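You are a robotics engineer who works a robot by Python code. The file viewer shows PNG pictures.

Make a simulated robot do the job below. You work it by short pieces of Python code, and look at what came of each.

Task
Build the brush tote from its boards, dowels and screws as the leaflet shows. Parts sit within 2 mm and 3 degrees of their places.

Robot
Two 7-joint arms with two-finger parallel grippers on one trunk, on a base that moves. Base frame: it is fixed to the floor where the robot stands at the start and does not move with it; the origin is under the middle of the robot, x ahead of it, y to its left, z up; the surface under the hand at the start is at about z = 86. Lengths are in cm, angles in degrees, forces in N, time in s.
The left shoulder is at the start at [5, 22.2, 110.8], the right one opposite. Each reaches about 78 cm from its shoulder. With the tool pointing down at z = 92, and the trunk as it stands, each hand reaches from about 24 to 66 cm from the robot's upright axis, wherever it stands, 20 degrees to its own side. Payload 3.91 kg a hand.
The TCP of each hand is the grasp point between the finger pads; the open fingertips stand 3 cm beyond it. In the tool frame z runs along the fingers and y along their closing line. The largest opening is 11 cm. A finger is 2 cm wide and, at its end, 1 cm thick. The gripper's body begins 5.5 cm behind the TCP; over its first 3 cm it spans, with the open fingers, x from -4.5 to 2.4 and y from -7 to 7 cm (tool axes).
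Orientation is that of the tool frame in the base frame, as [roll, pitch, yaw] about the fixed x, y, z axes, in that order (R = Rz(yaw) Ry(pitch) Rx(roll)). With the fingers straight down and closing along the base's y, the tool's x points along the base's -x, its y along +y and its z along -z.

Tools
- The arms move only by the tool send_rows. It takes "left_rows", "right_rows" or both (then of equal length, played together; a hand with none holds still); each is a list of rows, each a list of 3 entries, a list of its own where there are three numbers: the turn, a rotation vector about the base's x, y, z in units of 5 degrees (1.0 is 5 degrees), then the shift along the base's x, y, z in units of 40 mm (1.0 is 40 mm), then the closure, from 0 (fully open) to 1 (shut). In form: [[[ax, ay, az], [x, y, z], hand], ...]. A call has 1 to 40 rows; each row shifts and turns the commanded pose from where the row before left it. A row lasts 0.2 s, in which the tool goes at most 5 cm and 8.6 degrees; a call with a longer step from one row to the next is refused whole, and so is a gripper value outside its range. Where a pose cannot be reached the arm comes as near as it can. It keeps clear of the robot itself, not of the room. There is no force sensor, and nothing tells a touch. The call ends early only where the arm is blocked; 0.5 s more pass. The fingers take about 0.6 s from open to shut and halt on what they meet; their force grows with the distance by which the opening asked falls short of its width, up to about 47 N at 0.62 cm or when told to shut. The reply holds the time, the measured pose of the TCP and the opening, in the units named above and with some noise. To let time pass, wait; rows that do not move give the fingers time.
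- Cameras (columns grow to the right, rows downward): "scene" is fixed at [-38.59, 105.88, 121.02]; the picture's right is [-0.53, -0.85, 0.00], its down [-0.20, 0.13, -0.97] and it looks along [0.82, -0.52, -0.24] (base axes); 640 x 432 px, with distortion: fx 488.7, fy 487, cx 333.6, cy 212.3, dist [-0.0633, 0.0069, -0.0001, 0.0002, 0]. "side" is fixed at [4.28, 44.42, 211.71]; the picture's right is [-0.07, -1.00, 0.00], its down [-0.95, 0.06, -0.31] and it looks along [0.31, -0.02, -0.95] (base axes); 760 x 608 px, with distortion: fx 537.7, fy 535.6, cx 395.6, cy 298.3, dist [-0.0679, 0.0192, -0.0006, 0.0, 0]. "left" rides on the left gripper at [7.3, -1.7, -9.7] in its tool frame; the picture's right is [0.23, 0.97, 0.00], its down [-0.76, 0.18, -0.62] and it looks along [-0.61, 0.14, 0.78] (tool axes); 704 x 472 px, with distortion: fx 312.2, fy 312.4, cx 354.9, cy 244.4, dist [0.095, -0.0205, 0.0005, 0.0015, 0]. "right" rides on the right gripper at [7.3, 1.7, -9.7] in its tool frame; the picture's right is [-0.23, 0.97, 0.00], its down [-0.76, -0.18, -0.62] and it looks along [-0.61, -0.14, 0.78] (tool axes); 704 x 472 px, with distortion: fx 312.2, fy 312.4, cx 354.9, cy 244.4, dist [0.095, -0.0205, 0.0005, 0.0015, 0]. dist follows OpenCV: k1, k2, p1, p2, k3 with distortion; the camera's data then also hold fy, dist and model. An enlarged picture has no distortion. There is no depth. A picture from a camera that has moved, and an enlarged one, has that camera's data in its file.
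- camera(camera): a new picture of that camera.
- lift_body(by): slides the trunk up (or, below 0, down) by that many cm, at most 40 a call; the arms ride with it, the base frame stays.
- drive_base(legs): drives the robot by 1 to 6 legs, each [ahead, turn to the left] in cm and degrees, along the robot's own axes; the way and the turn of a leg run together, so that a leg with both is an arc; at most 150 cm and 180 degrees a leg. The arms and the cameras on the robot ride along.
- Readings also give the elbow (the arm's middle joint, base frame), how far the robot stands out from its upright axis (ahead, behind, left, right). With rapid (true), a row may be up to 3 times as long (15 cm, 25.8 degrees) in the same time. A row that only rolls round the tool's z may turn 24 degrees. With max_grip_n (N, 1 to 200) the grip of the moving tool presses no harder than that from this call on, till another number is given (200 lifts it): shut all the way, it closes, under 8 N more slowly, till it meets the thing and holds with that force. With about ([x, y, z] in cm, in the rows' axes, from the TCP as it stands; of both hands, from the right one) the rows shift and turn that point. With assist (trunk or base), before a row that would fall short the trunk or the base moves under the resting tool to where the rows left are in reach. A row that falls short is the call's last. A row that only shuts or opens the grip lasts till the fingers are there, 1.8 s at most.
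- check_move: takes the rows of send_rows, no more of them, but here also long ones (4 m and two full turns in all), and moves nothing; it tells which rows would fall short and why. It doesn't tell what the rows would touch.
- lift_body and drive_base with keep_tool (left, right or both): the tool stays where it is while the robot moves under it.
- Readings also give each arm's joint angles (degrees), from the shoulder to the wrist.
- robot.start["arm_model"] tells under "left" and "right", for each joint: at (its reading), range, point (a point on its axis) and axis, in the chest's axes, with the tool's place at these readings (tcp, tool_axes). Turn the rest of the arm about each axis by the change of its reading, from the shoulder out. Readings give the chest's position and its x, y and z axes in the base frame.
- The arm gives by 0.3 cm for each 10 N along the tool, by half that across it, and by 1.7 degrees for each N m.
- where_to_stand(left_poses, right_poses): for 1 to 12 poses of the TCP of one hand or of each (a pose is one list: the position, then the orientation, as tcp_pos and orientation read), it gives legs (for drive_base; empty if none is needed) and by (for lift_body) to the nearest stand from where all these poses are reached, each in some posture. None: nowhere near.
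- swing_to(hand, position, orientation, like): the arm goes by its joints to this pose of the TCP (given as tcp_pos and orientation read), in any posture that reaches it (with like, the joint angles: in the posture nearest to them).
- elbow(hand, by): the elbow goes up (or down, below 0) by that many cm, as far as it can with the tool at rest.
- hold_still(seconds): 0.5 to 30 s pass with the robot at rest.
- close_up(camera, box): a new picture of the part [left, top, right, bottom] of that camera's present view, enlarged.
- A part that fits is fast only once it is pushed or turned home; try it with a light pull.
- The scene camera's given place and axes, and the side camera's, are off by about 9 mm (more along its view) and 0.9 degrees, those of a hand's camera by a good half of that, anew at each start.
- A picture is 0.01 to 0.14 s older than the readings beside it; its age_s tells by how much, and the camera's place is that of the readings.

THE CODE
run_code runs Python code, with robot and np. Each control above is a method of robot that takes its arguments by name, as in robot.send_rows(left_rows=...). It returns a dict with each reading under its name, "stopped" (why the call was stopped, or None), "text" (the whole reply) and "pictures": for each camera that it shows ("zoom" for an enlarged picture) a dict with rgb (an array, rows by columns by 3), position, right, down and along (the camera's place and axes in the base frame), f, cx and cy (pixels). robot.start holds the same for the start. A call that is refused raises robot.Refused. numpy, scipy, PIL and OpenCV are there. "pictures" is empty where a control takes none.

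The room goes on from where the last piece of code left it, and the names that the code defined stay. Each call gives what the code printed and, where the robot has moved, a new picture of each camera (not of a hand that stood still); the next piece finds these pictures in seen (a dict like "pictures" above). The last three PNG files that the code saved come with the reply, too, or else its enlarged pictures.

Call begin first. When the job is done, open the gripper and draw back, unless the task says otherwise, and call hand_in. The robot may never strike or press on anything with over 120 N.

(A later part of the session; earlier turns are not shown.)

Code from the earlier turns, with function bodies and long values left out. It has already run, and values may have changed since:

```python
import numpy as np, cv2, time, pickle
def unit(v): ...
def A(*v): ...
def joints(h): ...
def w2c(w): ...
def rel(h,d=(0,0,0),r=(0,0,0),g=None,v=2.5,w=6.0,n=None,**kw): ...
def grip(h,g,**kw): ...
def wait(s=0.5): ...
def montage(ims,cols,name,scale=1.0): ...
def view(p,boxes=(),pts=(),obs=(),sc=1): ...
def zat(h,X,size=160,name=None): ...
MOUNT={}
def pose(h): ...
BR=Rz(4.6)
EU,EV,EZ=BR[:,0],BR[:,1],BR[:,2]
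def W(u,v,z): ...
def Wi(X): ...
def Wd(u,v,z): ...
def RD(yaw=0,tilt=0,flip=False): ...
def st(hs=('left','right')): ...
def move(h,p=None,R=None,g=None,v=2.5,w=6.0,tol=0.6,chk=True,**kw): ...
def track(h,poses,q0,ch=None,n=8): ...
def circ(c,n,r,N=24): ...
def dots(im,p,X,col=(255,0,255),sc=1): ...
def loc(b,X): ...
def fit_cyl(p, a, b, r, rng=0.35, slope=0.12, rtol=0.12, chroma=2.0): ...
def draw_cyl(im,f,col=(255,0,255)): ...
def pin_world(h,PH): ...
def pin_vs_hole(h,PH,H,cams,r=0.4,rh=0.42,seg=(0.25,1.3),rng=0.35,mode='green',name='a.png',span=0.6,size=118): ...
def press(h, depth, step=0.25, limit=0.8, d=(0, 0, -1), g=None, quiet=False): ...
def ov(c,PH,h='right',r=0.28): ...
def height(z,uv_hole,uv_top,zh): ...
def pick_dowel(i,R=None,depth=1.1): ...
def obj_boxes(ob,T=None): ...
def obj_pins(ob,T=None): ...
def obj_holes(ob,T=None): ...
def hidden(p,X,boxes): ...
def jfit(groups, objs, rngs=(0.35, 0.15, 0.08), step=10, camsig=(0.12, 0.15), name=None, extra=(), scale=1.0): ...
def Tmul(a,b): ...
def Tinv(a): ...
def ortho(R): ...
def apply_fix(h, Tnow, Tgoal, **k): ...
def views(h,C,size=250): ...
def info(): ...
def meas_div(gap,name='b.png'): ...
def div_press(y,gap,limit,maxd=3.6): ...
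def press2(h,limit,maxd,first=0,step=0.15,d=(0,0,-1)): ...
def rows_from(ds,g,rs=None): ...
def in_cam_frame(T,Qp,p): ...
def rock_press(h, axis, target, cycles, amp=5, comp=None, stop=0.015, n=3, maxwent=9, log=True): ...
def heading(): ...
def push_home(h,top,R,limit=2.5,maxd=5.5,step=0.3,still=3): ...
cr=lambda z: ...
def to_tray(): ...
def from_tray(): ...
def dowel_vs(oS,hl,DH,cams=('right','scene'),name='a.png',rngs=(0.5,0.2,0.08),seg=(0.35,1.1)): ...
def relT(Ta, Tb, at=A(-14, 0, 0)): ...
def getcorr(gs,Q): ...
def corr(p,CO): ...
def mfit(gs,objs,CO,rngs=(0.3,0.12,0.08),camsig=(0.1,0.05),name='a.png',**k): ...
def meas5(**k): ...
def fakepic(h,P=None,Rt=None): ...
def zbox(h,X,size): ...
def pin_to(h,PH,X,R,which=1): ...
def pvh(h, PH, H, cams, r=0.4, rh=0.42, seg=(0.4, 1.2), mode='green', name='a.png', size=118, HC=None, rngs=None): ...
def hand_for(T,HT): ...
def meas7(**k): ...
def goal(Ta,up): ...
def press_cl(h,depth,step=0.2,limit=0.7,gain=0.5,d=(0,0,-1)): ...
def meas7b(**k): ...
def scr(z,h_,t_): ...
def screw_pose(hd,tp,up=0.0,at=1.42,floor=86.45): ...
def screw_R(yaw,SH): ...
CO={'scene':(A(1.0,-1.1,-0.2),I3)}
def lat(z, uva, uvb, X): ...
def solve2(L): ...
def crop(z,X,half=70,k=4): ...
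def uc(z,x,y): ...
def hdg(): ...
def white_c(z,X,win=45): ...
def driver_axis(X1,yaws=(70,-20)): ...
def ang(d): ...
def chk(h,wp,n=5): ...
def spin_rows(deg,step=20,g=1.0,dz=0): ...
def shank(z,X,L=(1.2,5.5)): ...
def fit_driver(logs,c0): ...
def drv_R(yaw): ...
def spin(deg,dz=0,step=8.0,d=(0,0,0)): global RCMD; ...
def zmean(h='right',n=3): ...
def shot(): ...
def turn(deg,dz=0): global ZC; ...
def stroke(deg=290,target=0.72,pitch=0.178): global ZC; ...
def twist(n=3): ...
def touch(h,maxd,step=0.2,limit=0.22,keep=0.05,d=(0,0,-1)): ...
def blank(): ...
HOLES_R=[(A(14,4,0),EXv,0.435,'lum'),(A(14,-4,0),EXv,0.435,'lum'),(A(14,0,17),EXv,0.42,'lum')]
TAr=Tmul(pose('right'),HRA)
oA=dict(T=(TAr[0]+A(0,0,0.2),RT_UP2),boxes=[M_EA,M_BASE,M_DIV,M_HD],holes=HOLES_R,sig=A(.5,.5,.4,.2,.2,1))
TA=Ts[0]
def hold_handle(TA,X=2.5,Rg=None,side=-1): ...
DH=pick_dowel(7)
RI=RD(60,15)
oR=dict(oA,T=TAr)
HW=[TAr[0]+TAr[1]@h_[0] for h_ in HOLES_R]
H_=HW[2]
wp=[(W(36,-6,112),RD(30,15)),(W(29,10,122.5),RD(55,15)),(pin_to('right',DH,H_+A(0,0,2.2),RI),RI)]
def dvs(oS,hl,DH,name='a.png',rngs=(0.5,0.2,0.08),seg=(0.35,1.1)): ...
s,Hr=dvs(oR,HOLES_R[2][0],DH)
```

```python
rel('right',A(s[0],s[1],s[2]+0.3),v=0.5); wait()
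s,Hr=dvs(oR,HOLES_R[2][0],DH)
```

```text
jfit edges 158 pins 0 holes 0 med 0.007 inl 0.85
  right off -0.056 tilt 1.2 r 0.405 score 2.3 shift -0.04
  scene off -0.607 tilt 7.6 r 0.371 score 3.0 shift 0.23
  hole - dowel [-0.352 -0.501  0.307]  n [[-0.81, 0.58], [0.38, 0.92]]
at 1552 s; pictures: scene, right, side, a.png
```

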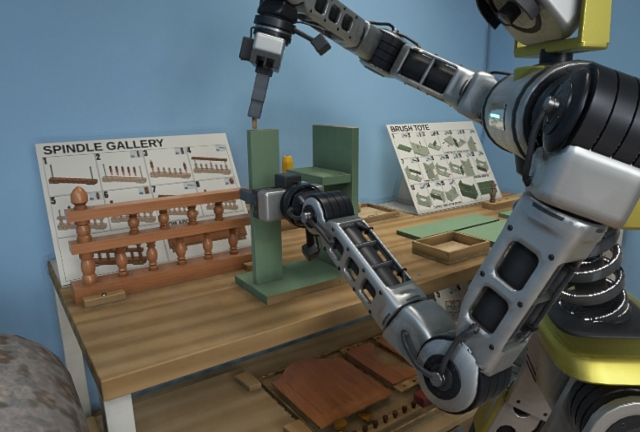

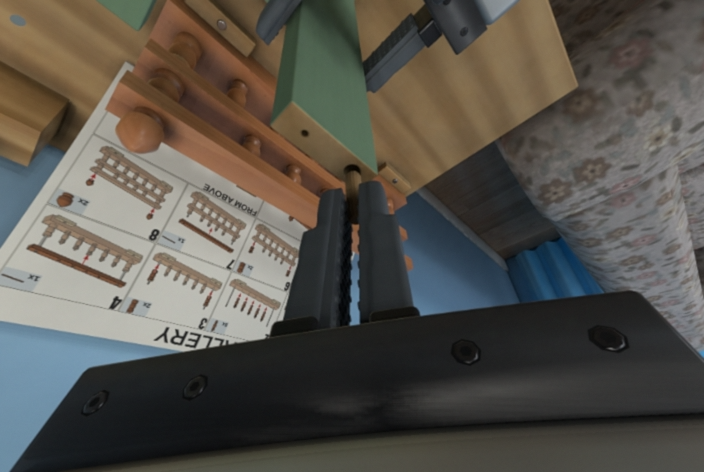

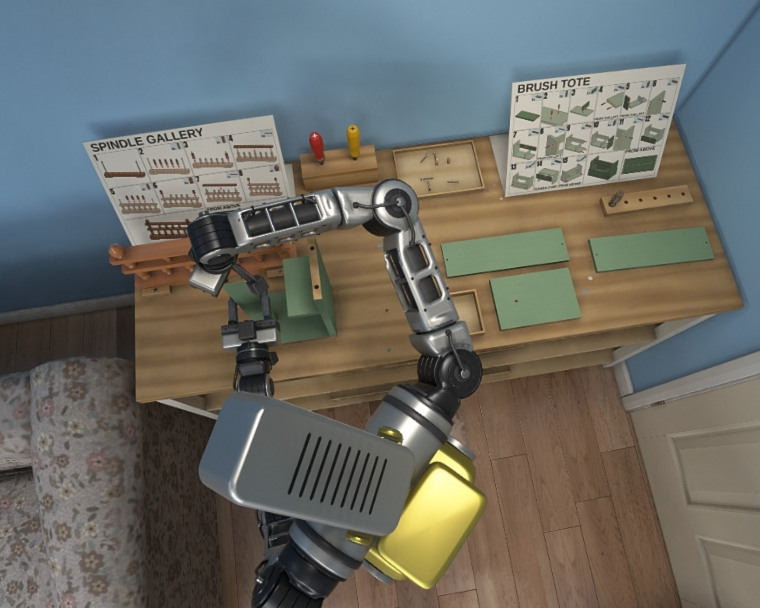

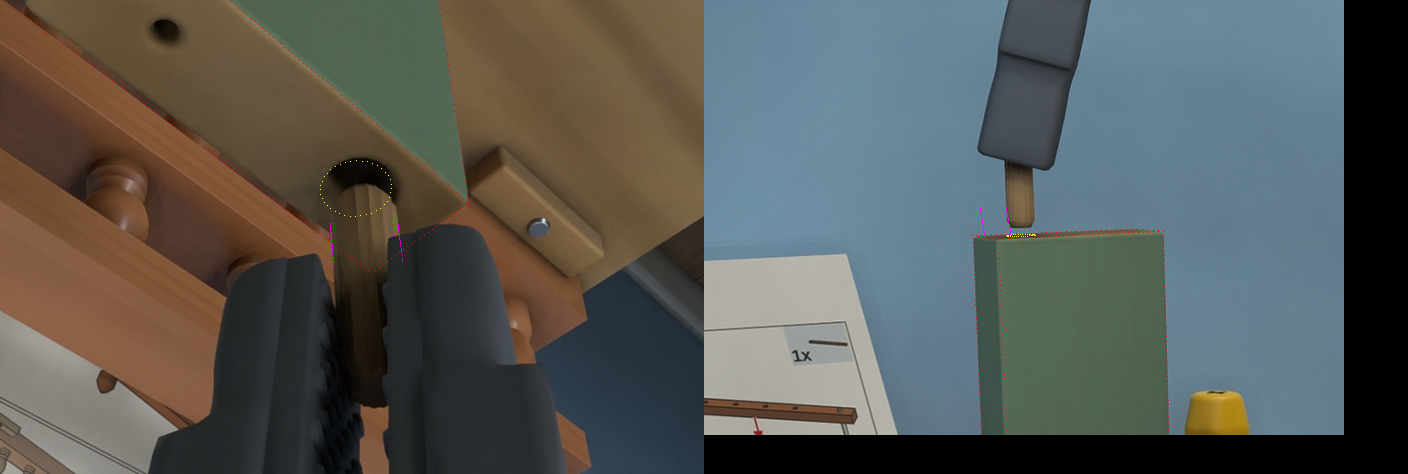

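```python
z0=pose('right')[0][2]
r=press('right',2.0,step=0.25,limit=0.75); print(r)
print('went',z0-pose('right')[0][2])
z1=zat('right',H_+A(0,0,0.6),170); z2=zat('scene',H_+A(0,0,0.6),107)
montage([view(z1),view(z2)],2,'a.png')
```

```text
press (sent,lag): [(0.25, -0.05), (0.5, 0.12), (0.75, 0.26), (1.0, 0.4), (1.25, 0.45), (1.5, 0.57), (1.75, 0.71), (2.0, 0.78)] side [ 0.05 -0.23  0.  ]
(2.0, np.float64(0.7848231377332127))
went 1.2151768622667873
at 1556 s; pictures: scene, right, side, a.png
```

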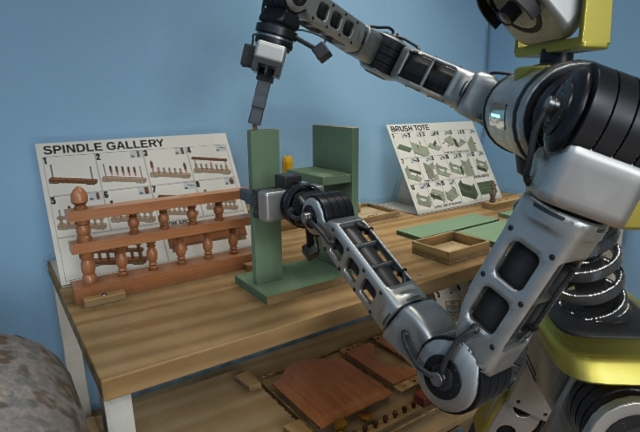

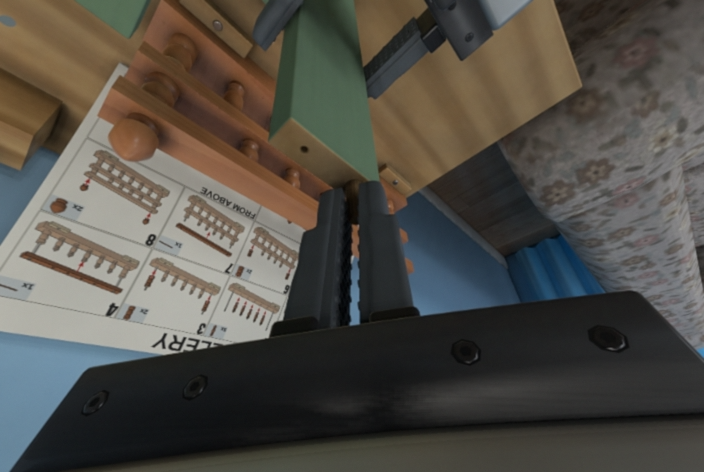

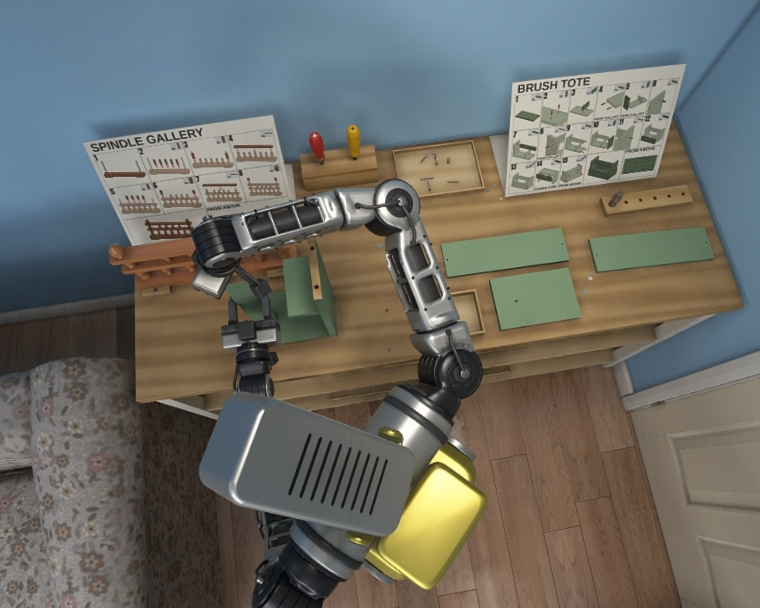

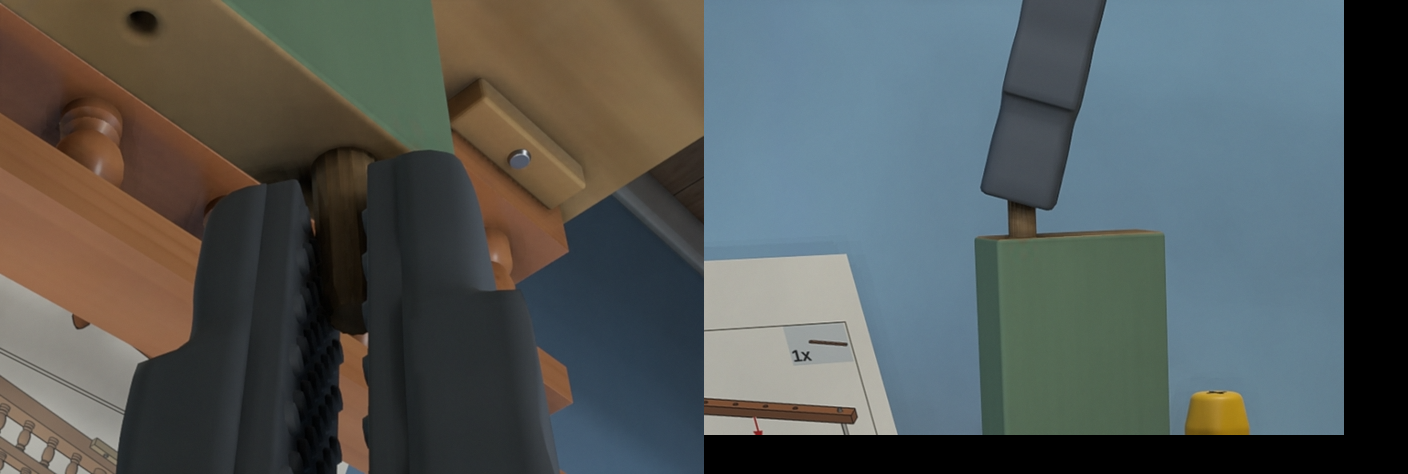

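```python
def finish_dowel(lag,Rp=RD(60,3),zs=None):
    rel('right',(0,0,lag-0.05),v=0.7); wait(); top,bot=pin_world('right',DH)
    grip('right',w2c(2.2)); rel('right',(0,0,2.5),v=1.2)
    print('top',Wi(top).round(2))
    tz=push_home('right',top,Rp,limit=2.85); print('tip z',round(tz,2)); return top,tz
top,tz=finish_dowel(0.78)
wait(); z1=zat('right',H_+A(0,0,0.6),170); z2=zat('scene',H_+A(0,0,0.6),107)
montage([view(z1),view(z2)],2,'a.png')
```

```text
top [ 14.74  32.01 117.45]
(went,lag) [(0.18, 0.12), (0.19, 0.41), (0.2, 0.7), (0.34, 0.86), (0.43, 1.07), (0.56, 1.24), (0.7, 1.4), (0.76, 1.64), (0.98, 1.72), (1.09, 1.91), (1.17, 2.13), (1.33, 2.27), (1.47, 2.43), (1.45, 2.75), (1.46, 2.89)]
tip z 116.36
at 1571 s; pictures: scene, right, left, side, a.png
```

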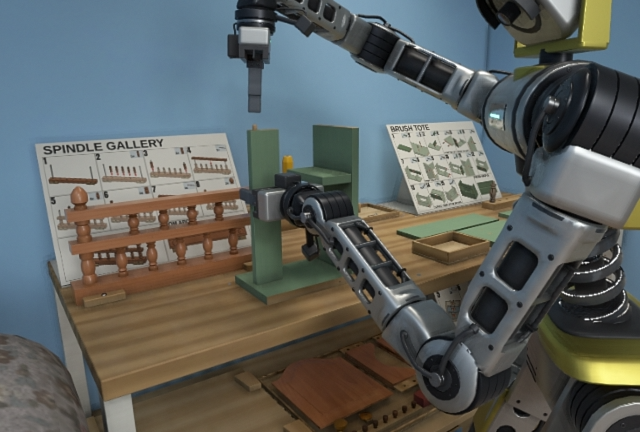

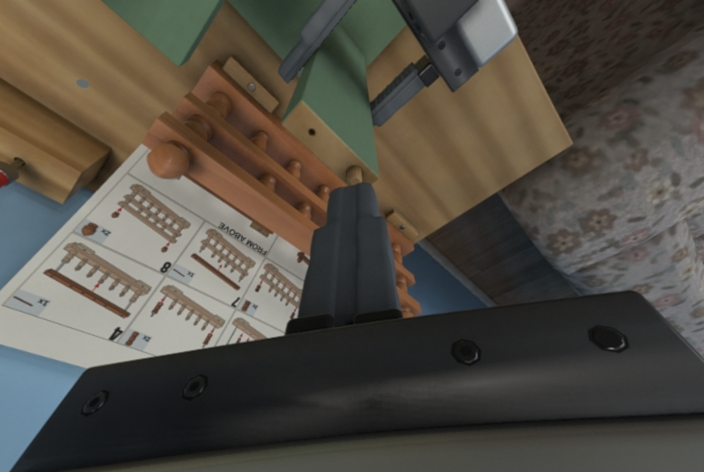

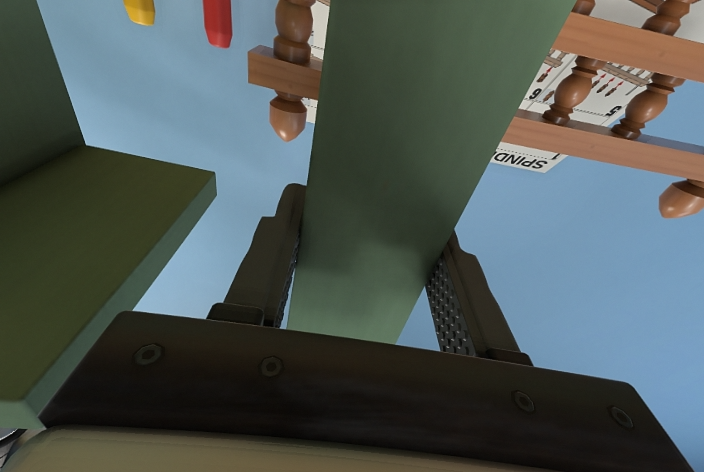

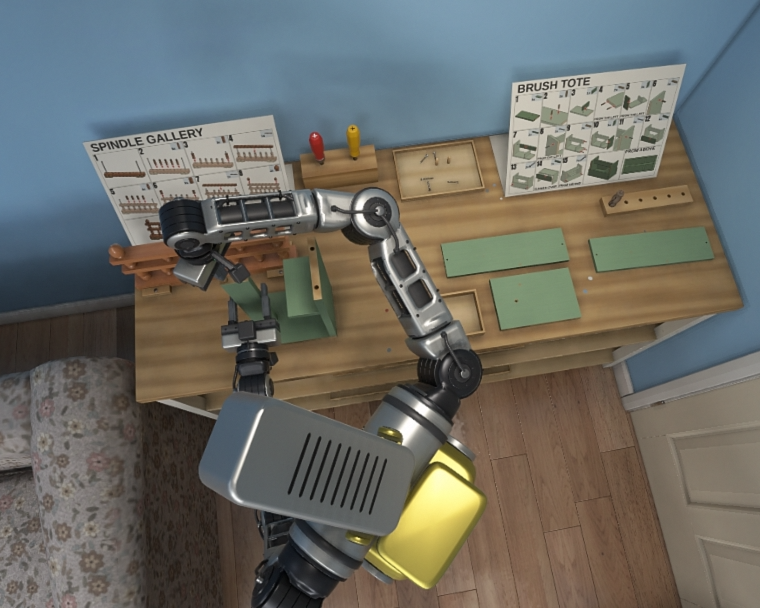

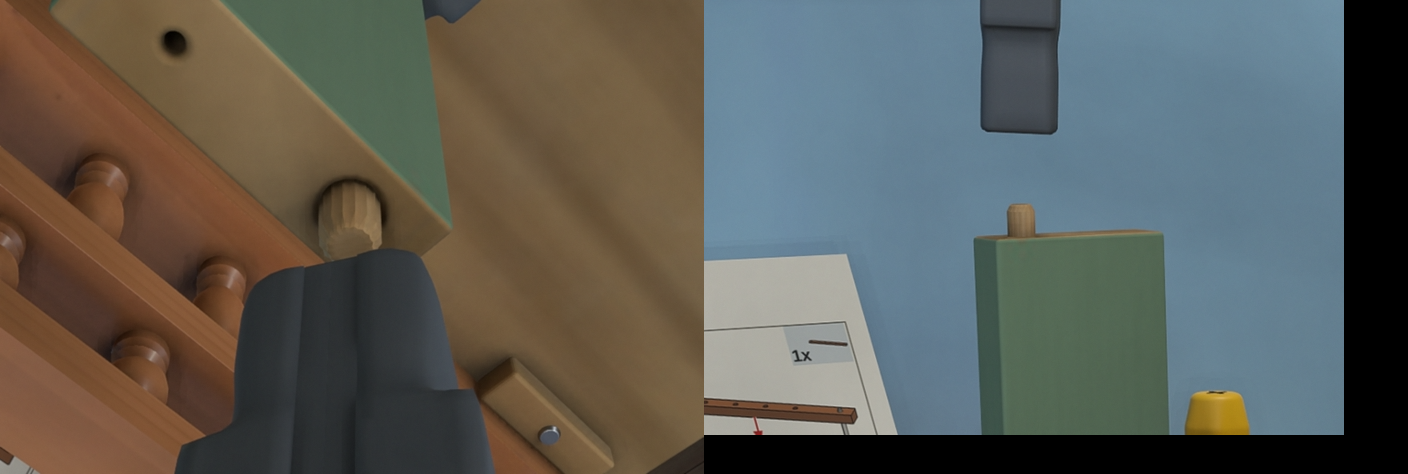

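```python
def back_to_tray():
    wp=[(W(29,10,123),RD(55,15)),(W(36,-6,112),RD(30,15))]
    assert chk('right',wp)
    for p_,R_ in wp: move('right',p_,R_,v=4,w=9)
back_to_tray()
DH=pick_dowel(5); st('right')
```

```text
every row is in reach
  dowel off -0.14 tilt -0.1 r 0.405 score 4.5
  width 0.65 [array([-0.358,  0.02 ,  2.11 ]), array([0.412, 0.02 , 5.01 ])]
right uvz [ 50.25 -17.48  97.33] z [ 0.257  0.003 -0.966] x [-0.966  0.006 -0.257] w 0.65 q [ 89.  78. -96.  43.  92. -70.  11.] elb [ 17. -21. 118.]
at 1583 s; pictures: scene, right, side, c.png
```

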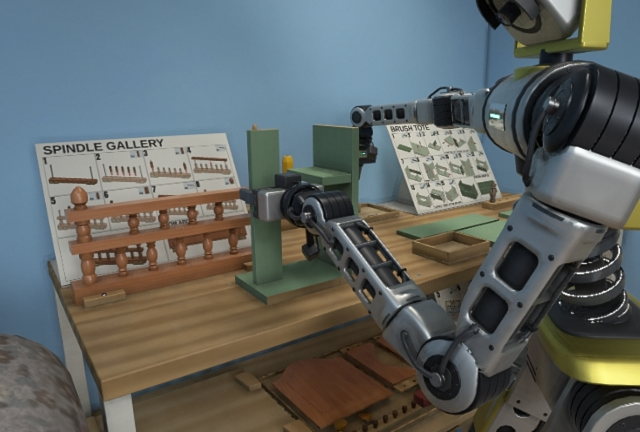

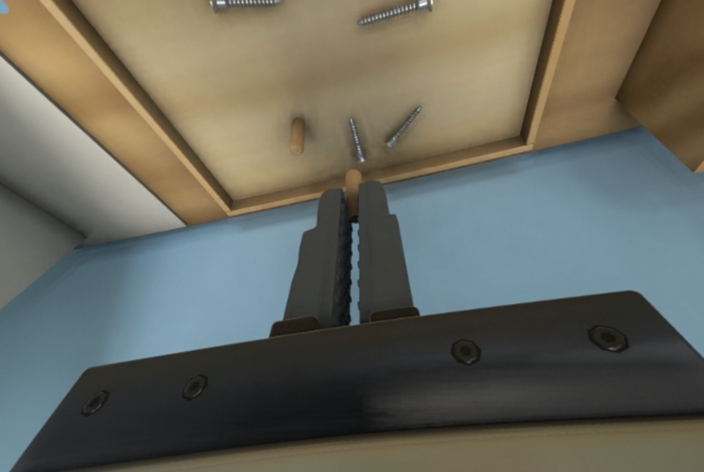

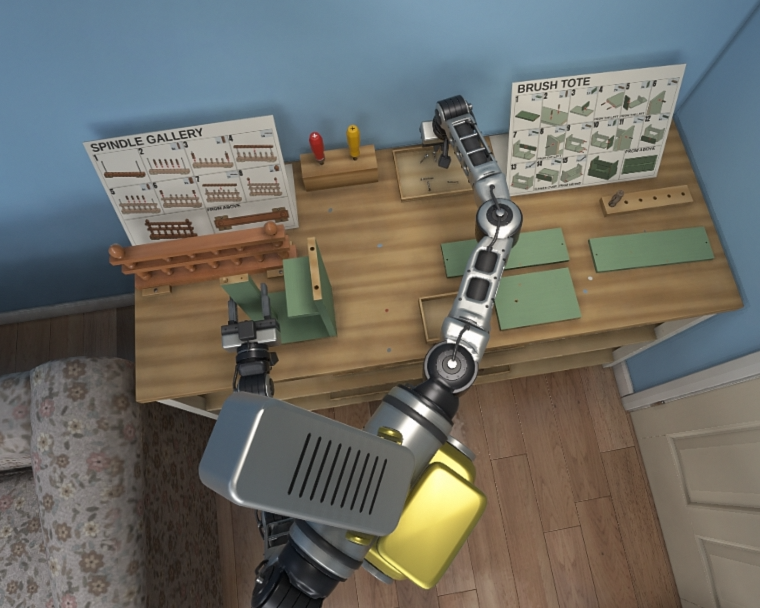

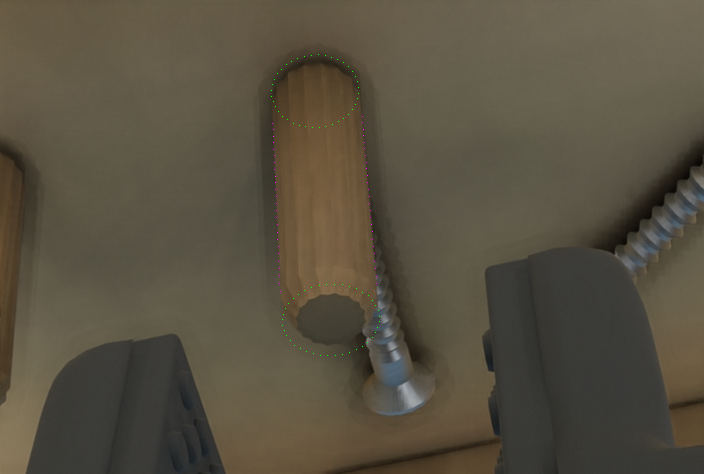

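```python
k_=0; H_=HW[k_]+Wd(-0.05,-0.04,-0.2)
wp=[(W(36,-6,112),RD(30,15)),(W(29,8,122),RD(55,15)),(pin_to('right',DH,H_+A(0,0,2.0),RI),RI)]
print(track('right',wp,joints('right')))
if chk('right',wp):
    for p_,R_ in wp: move('right',p_,R_,v=3.5,w=8)
    move('right',pin_to('right',DH,H_+A(0,0,0.9),RI),RI,v=1); wait(); st('right')
    s,Hr=dvs(oR,HOLES_R[k_][0],DH)
```

```text
[(16, [101, 92, -78, 94, 87, -99, 16]), (6, [119, 71, -83, 94, 99, -109, 16]), (7, [131, 63, -95, 109, 110, -101, 34])]
every row is in reach
right uvz [ 18.35  14.07 121.09] z [ 0.133  0.226 -0.965] x [-0.483 -0.835 -0.262] w 0.65 q [ 109.   63.  -69.  111.  104. -109.   37.] elb [ 19. -14. 124.]
  jfit edges 220 pins 0 holes 1 med 0.011 inl 0.93
  right off 0.193 tilt -0.6 r 0.411 score 2.6 shift -0.03
  scene off 0.371 tilt -0.1 r 0.385 score 4.7 shift -0.16
  hole - dowel [ 0.082  0.398 -0.862]  n [[-0.82, 0.58], [0.51, 0.86]]
at 1589 s; pictures: scene, right, side, a.png
```

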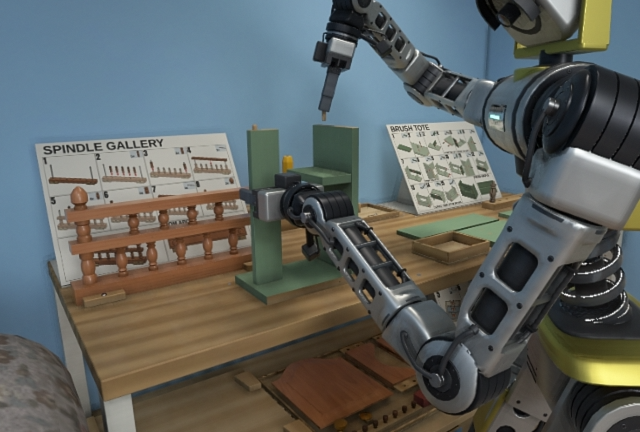

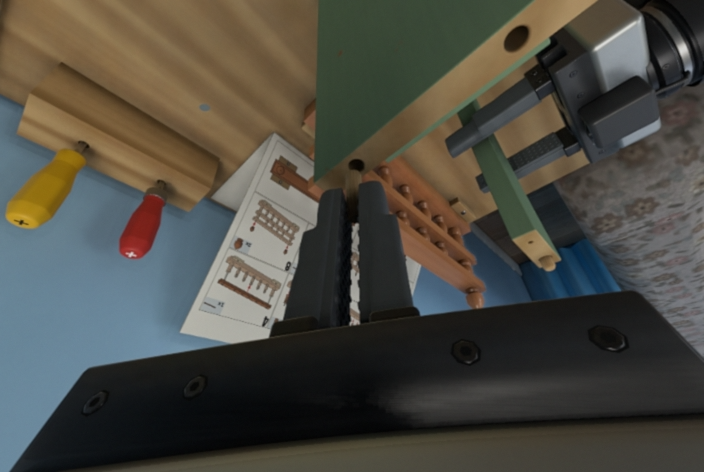

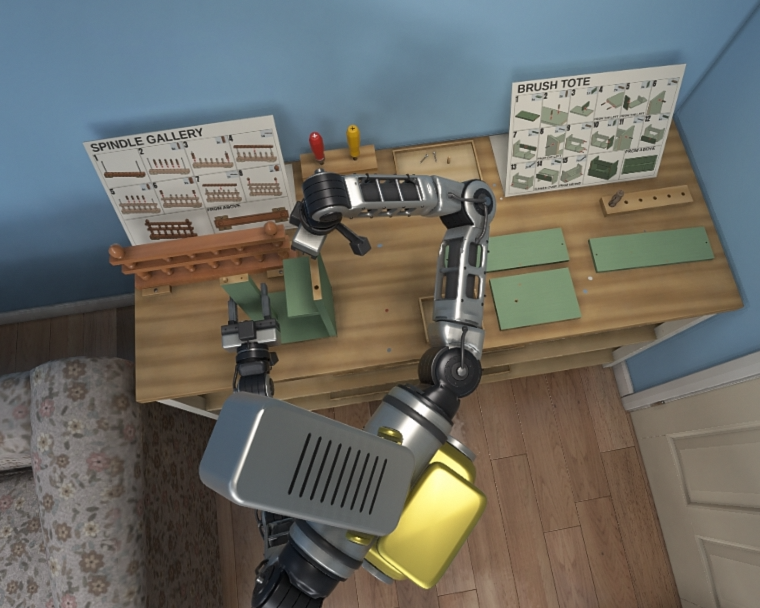

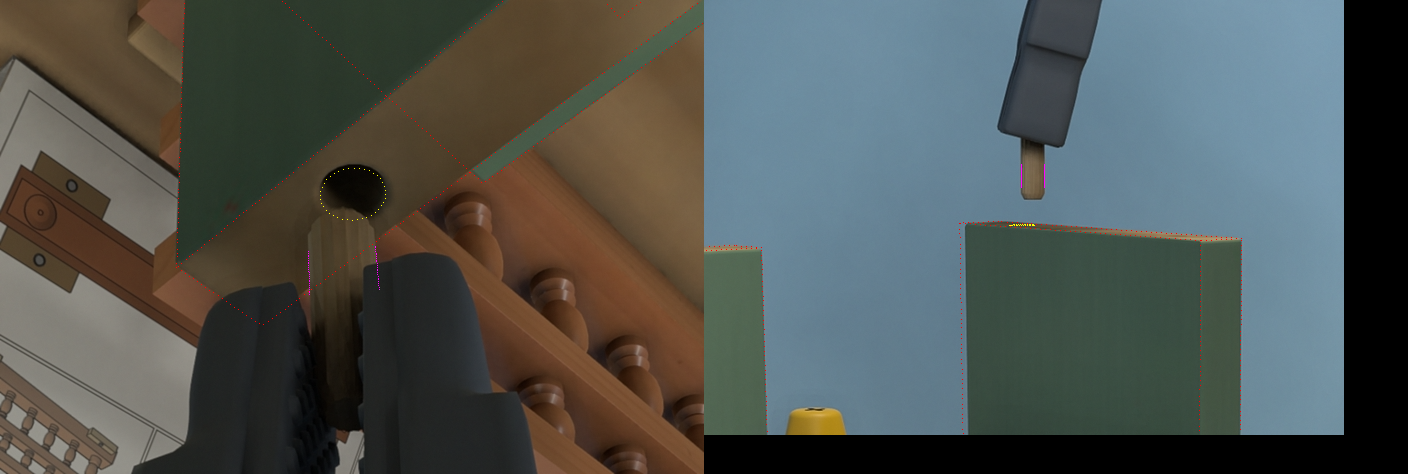

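```python
s2=np.linalg.solve(np.array([[-0.82,0.58],[0.51,0.86]]),[0.193,0.26]); print(s2)
rel('right',A(s2[0],s2[1],-0.25),v=0.5); wait()
s,Hr=dvs(oR,HOLES_R[k_][0],DH,rngs=(0.5,0.3,0.2,0.08))
```

```text
[-0.015  0.311]
  jfit edges 226 pins 0 holes 1 med 0.012 inl 0.91
  right off 0.040 tilt -0.4 r 0.411 score 2.5 shift -0.03
  scene off 0.108 tilt -0.4 r 0.386 score 4.8 shift -0.18
  hole - dowel [ 0.036  0.106 -0.611]  n [[-0.82, 0.58], [0.51, 0.86]]
at 1590 s; pictures: scene, right, side, a.png
```

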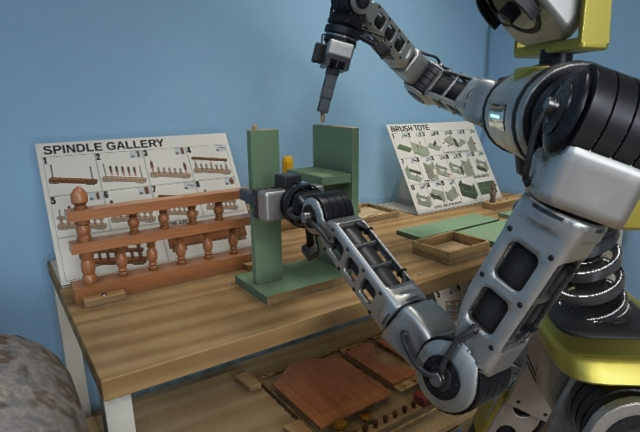

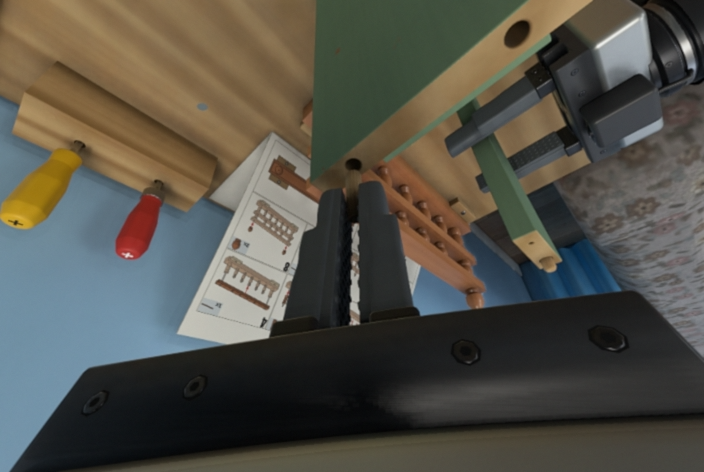

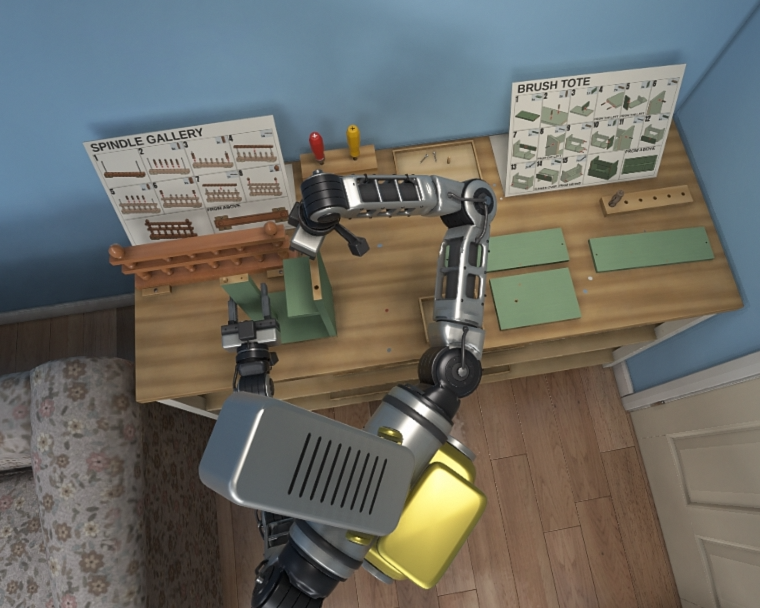

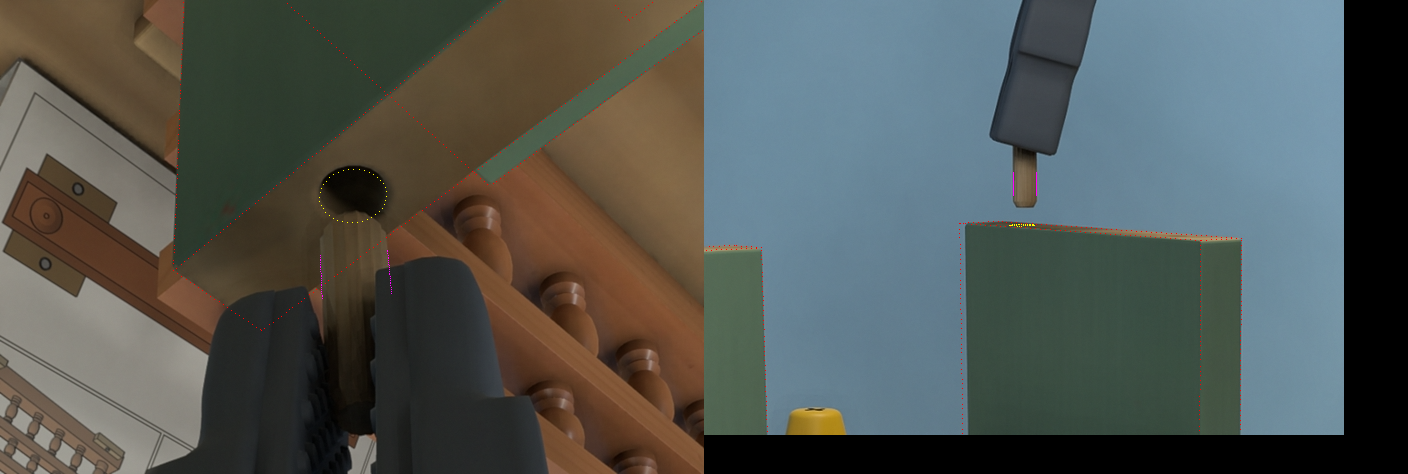

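```python
s2=np.linalg.solve(np.array([[-0.82,0.58],[0.51,0.86]]),[0.05,0.02])
rel('right',A(s2[0],s2[1],-0.35),v=0.5); wait()
z0=pose('right')[0][2]
r=press('right',2.0,step=0.25,limit=0.75)
print('went',z0-pose('right')[0][2])
z1=zat('right',H_+A(0,0,0.6),170); z2=zat('scene',H_+A(0,0,0.6),107)
montage([view(z1),view(z2)],2,'a.png')
```

```text
press (sent,lag): [(0.25, 0.07), (0.5, 0.15), (0.75, 0.17), (1.0, 0.32), (1.25, 0.42), (1.5, 0.54), (1.75, 0.67), (2.0, 0.76)] side [ 0.08 -0.07  0.  ]
went 1.2413607324527618
at 1595 s; pictures: scene, right, left, side, a.png
```

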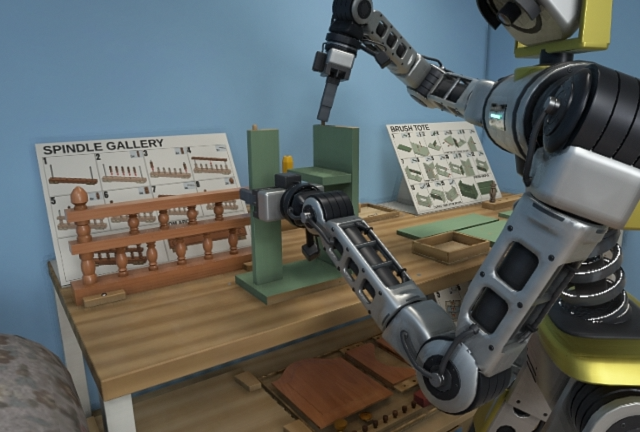

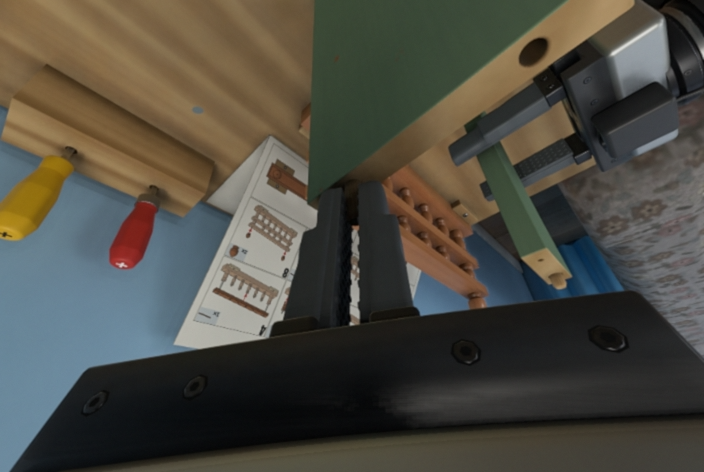

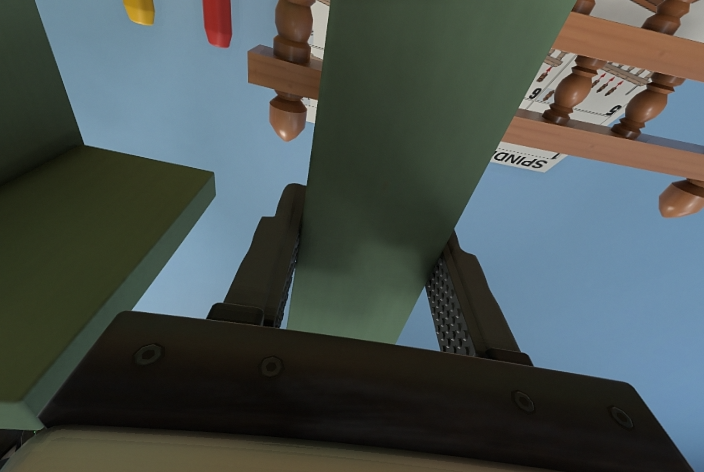

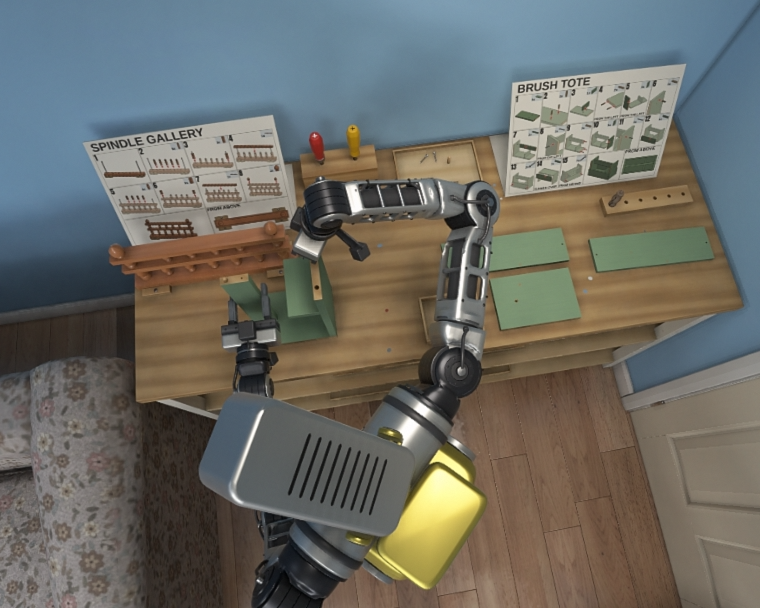

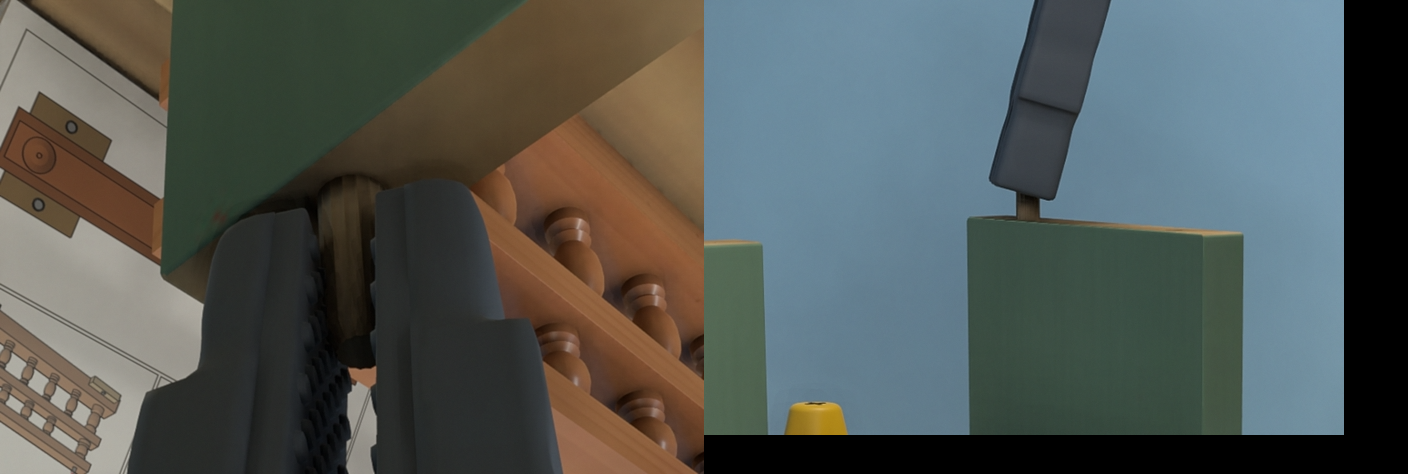

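```python
top,tz=finish_dowel(0.76)
wait(); z1=zat('right',H_+A(0,0,0.6),170); z2=zat('scene',H_+A(0,0,0.6),107)
montage([view(z1),view(z2)],2,'a.png'); st()
```

```text
top [ 18.71  15.38 117.23]
STOPPED: stopped in row 1 (right hand): the arm was blocked; the commanded pose is now the measured one
Traceback (most recent call last):
  File "code211", line 1, in <module>
    top,tz=finish_dowel(0.76)
           ~~~~~~~~~~~~^^^^^^
  File "code206", line 5, in finish_dowel
    tz=push_home('right',top,Rp,limit=2.85); print('tip z',round(tz,2)); return top,tz
  File "code92", line 10, in push_home
    if r['stopped']: raise Stop('blocked')
                     ^^^^^^^^^^^^^^^^^^^^^
Stop: blocked
at 1607 s; pictures: scene, right, left, side
```

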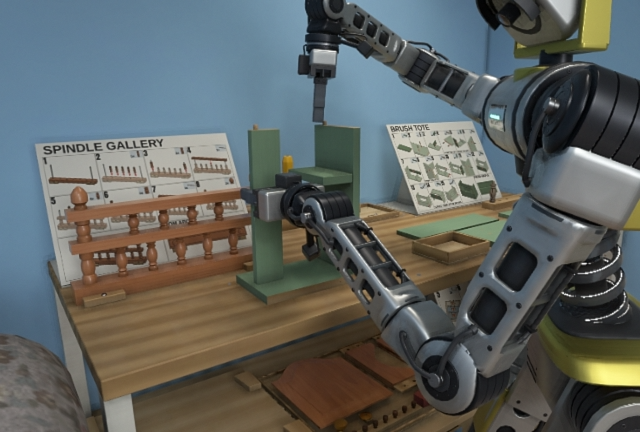

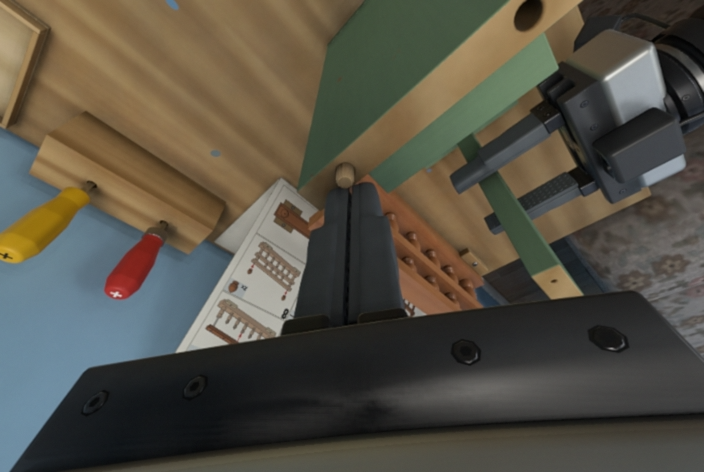

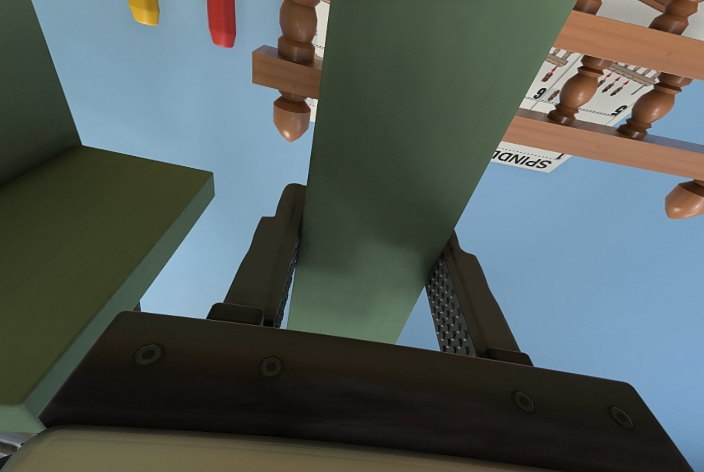

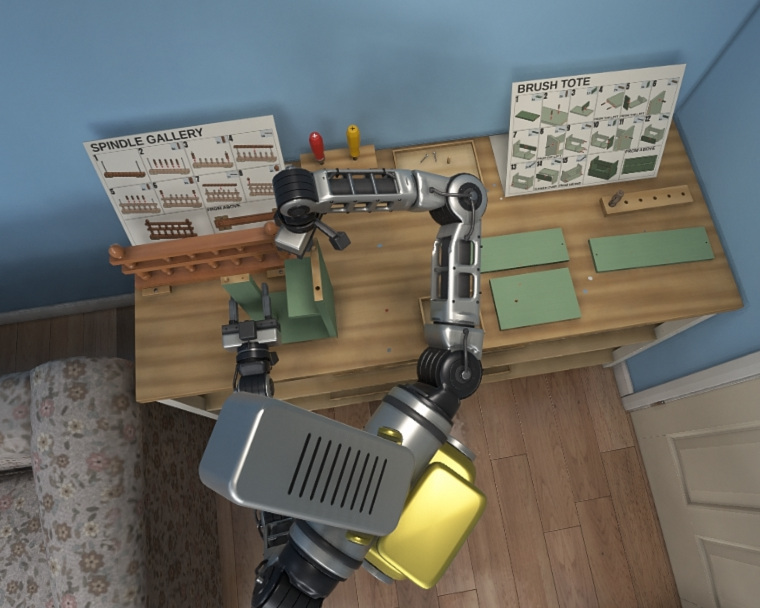

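```python
st()
z1=zat('right',H_+A(0,0,0.6),170); z2=zat('scene',H_+A(0,0,0.6),107)
montage([view(z1),view(z2)],2,'a.png')
```

```text
left uvz [ 14.42  30.48 104.25] z [ 1.    -0.015 -0.001] x [-0.001  0.001 -1.   ] w 5.48 q [ 19.  -5. -41. 104.  11. -32.  -1.] elb [-30.  30.  91.]
right uvz [ 18.9   15.92 118.98] z [ 0.038  0.064 -0.997] x [-0.5   -0.863 -0.075] w 0.01 q [ 119.   57.  -88.  103.  109. -108.   34.] elb [ 18. -12. 127.]
at 1607 s; pictures: a.png
```

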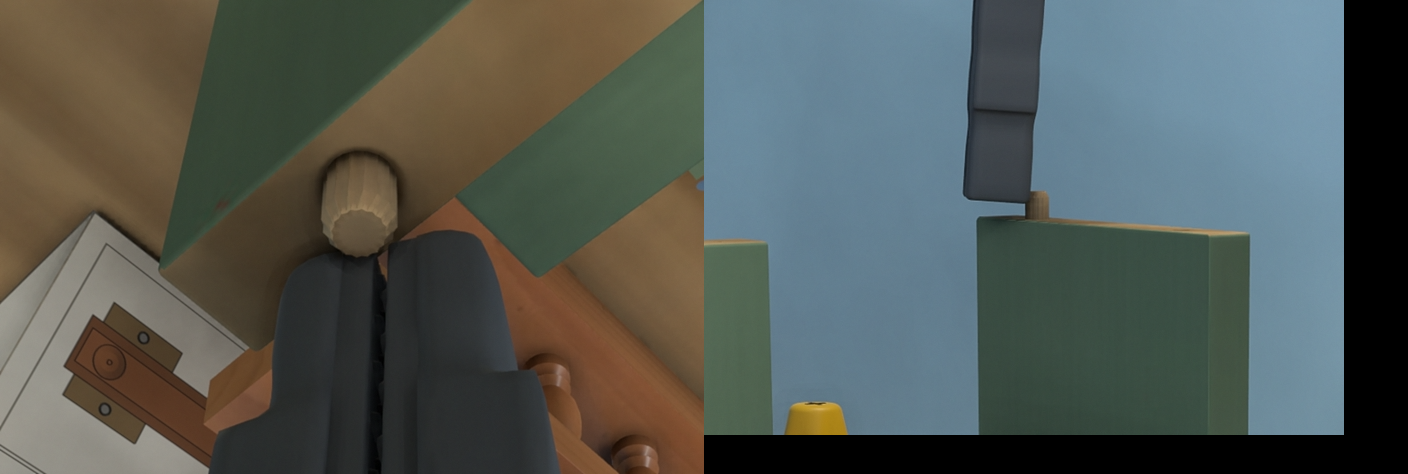

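```python
rel('right',Wd(0.1,0.2,0.3),v=0.5); rel('right',(0,0,3),v=1.2); wait(); st()
z1=zat('right',H_+A(0,0,0.6),170); z2=zat('scene',H_+A(0,0,0.6),60)
z3=zat('scene',HW[2]+A(0,0,0.6),60)
montage([view(z2),view(z3)],2,'a.png'); print(z2['f'],np.linalg.norm(H_-corr(z2,CO)['o']),np.linalg.norm(HW[2]-corr(z2,CO)['o']))
```

```text
left uvz [ 14.41  30.48 104.25] z [ 1.    -0.007 -0.001] x [-0.001  0.    -1.   ] w 5.47 q [ 19.  -5. -41. 104.  11. -31.  -1.] elb [-30.  30.  91.]
right uvz [ 18.96  15.89 122.32] z [ 0.038  0.067 -0.997] x [-0.5   -0.863 -0.077] w 0.01 q [ 126.   54.  -93.   98.  113. -109.   32.] elb [ 18. -12. 129.]
5131.5 98.1991734316725 85.99282380195429
at 1609 s; pictures: scene, right, left, side, a.png
```

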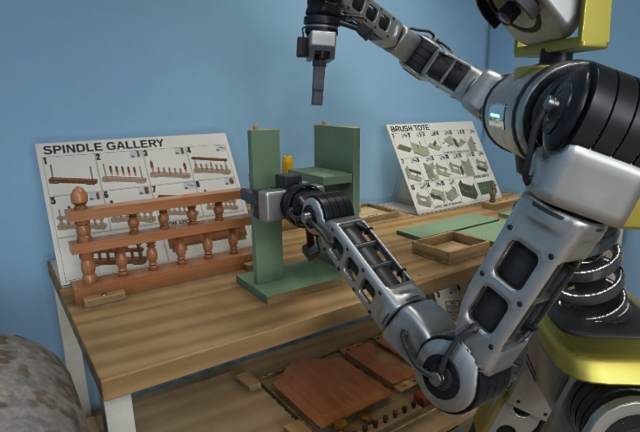

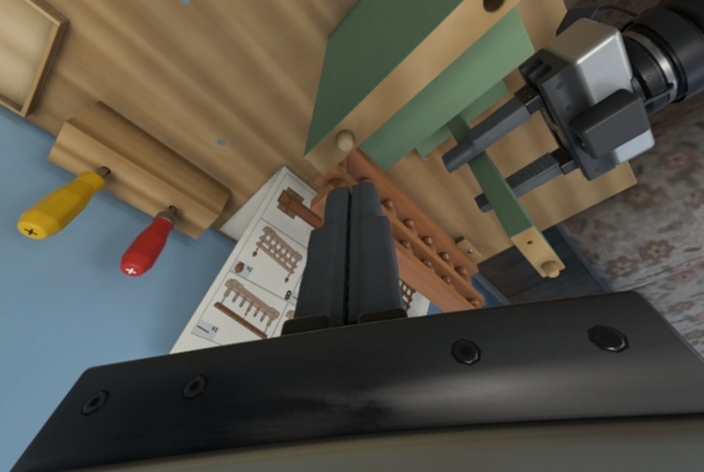

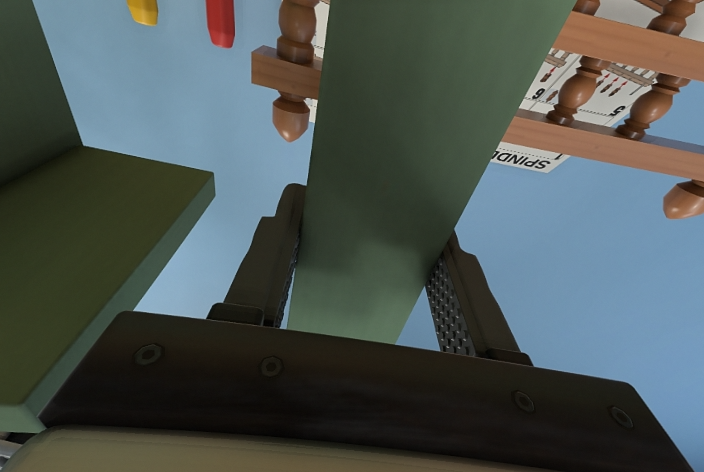

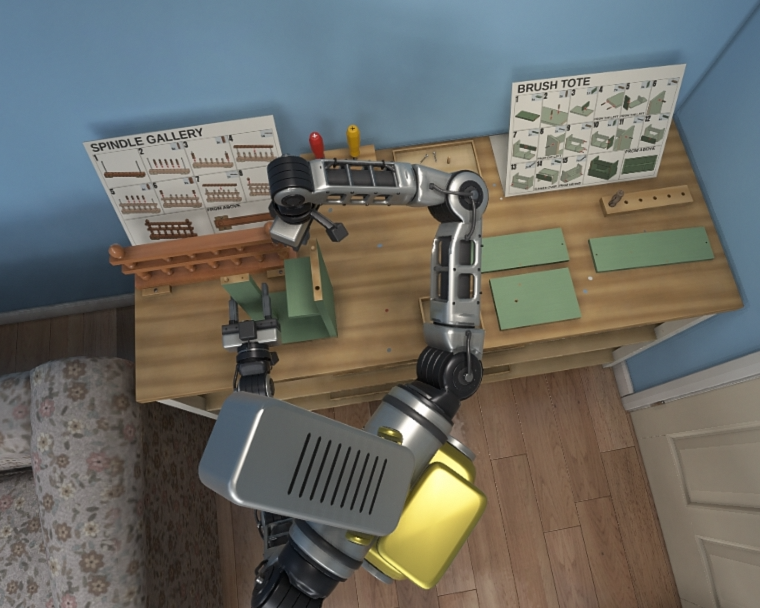

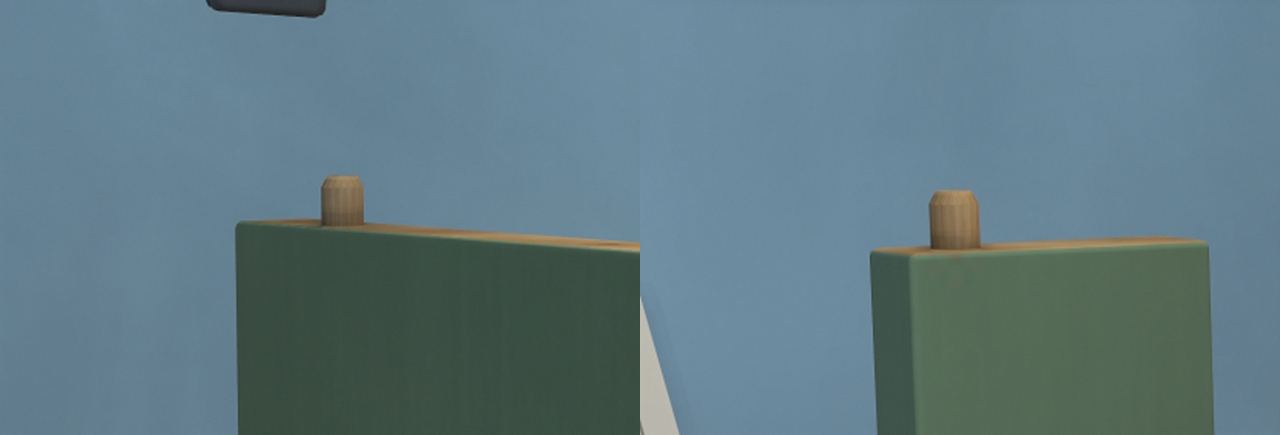

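```python
back_to_tray()
DH=pick_dowel(2); st('right')
```

```text
every row is in reach
  dowel off -0.04 tilt -0.1 r 0.403 score 4.3
  width 0.6 [array([-0.263,  0.02 ,  1.899]), array([0.524, 0.02 , 4.794])]
right uvz [ 50.24 -20.71  97.27] z [ 0.264  0.002 -0.964] x [-0.964 -0.004 -0.264] w 0.6 q [  92.   78. -103.   38.   98.  -68.    4.] elb [ 17. -21. 119.]
at 1620 s; pictures: scene, right, left, side, c.png
```

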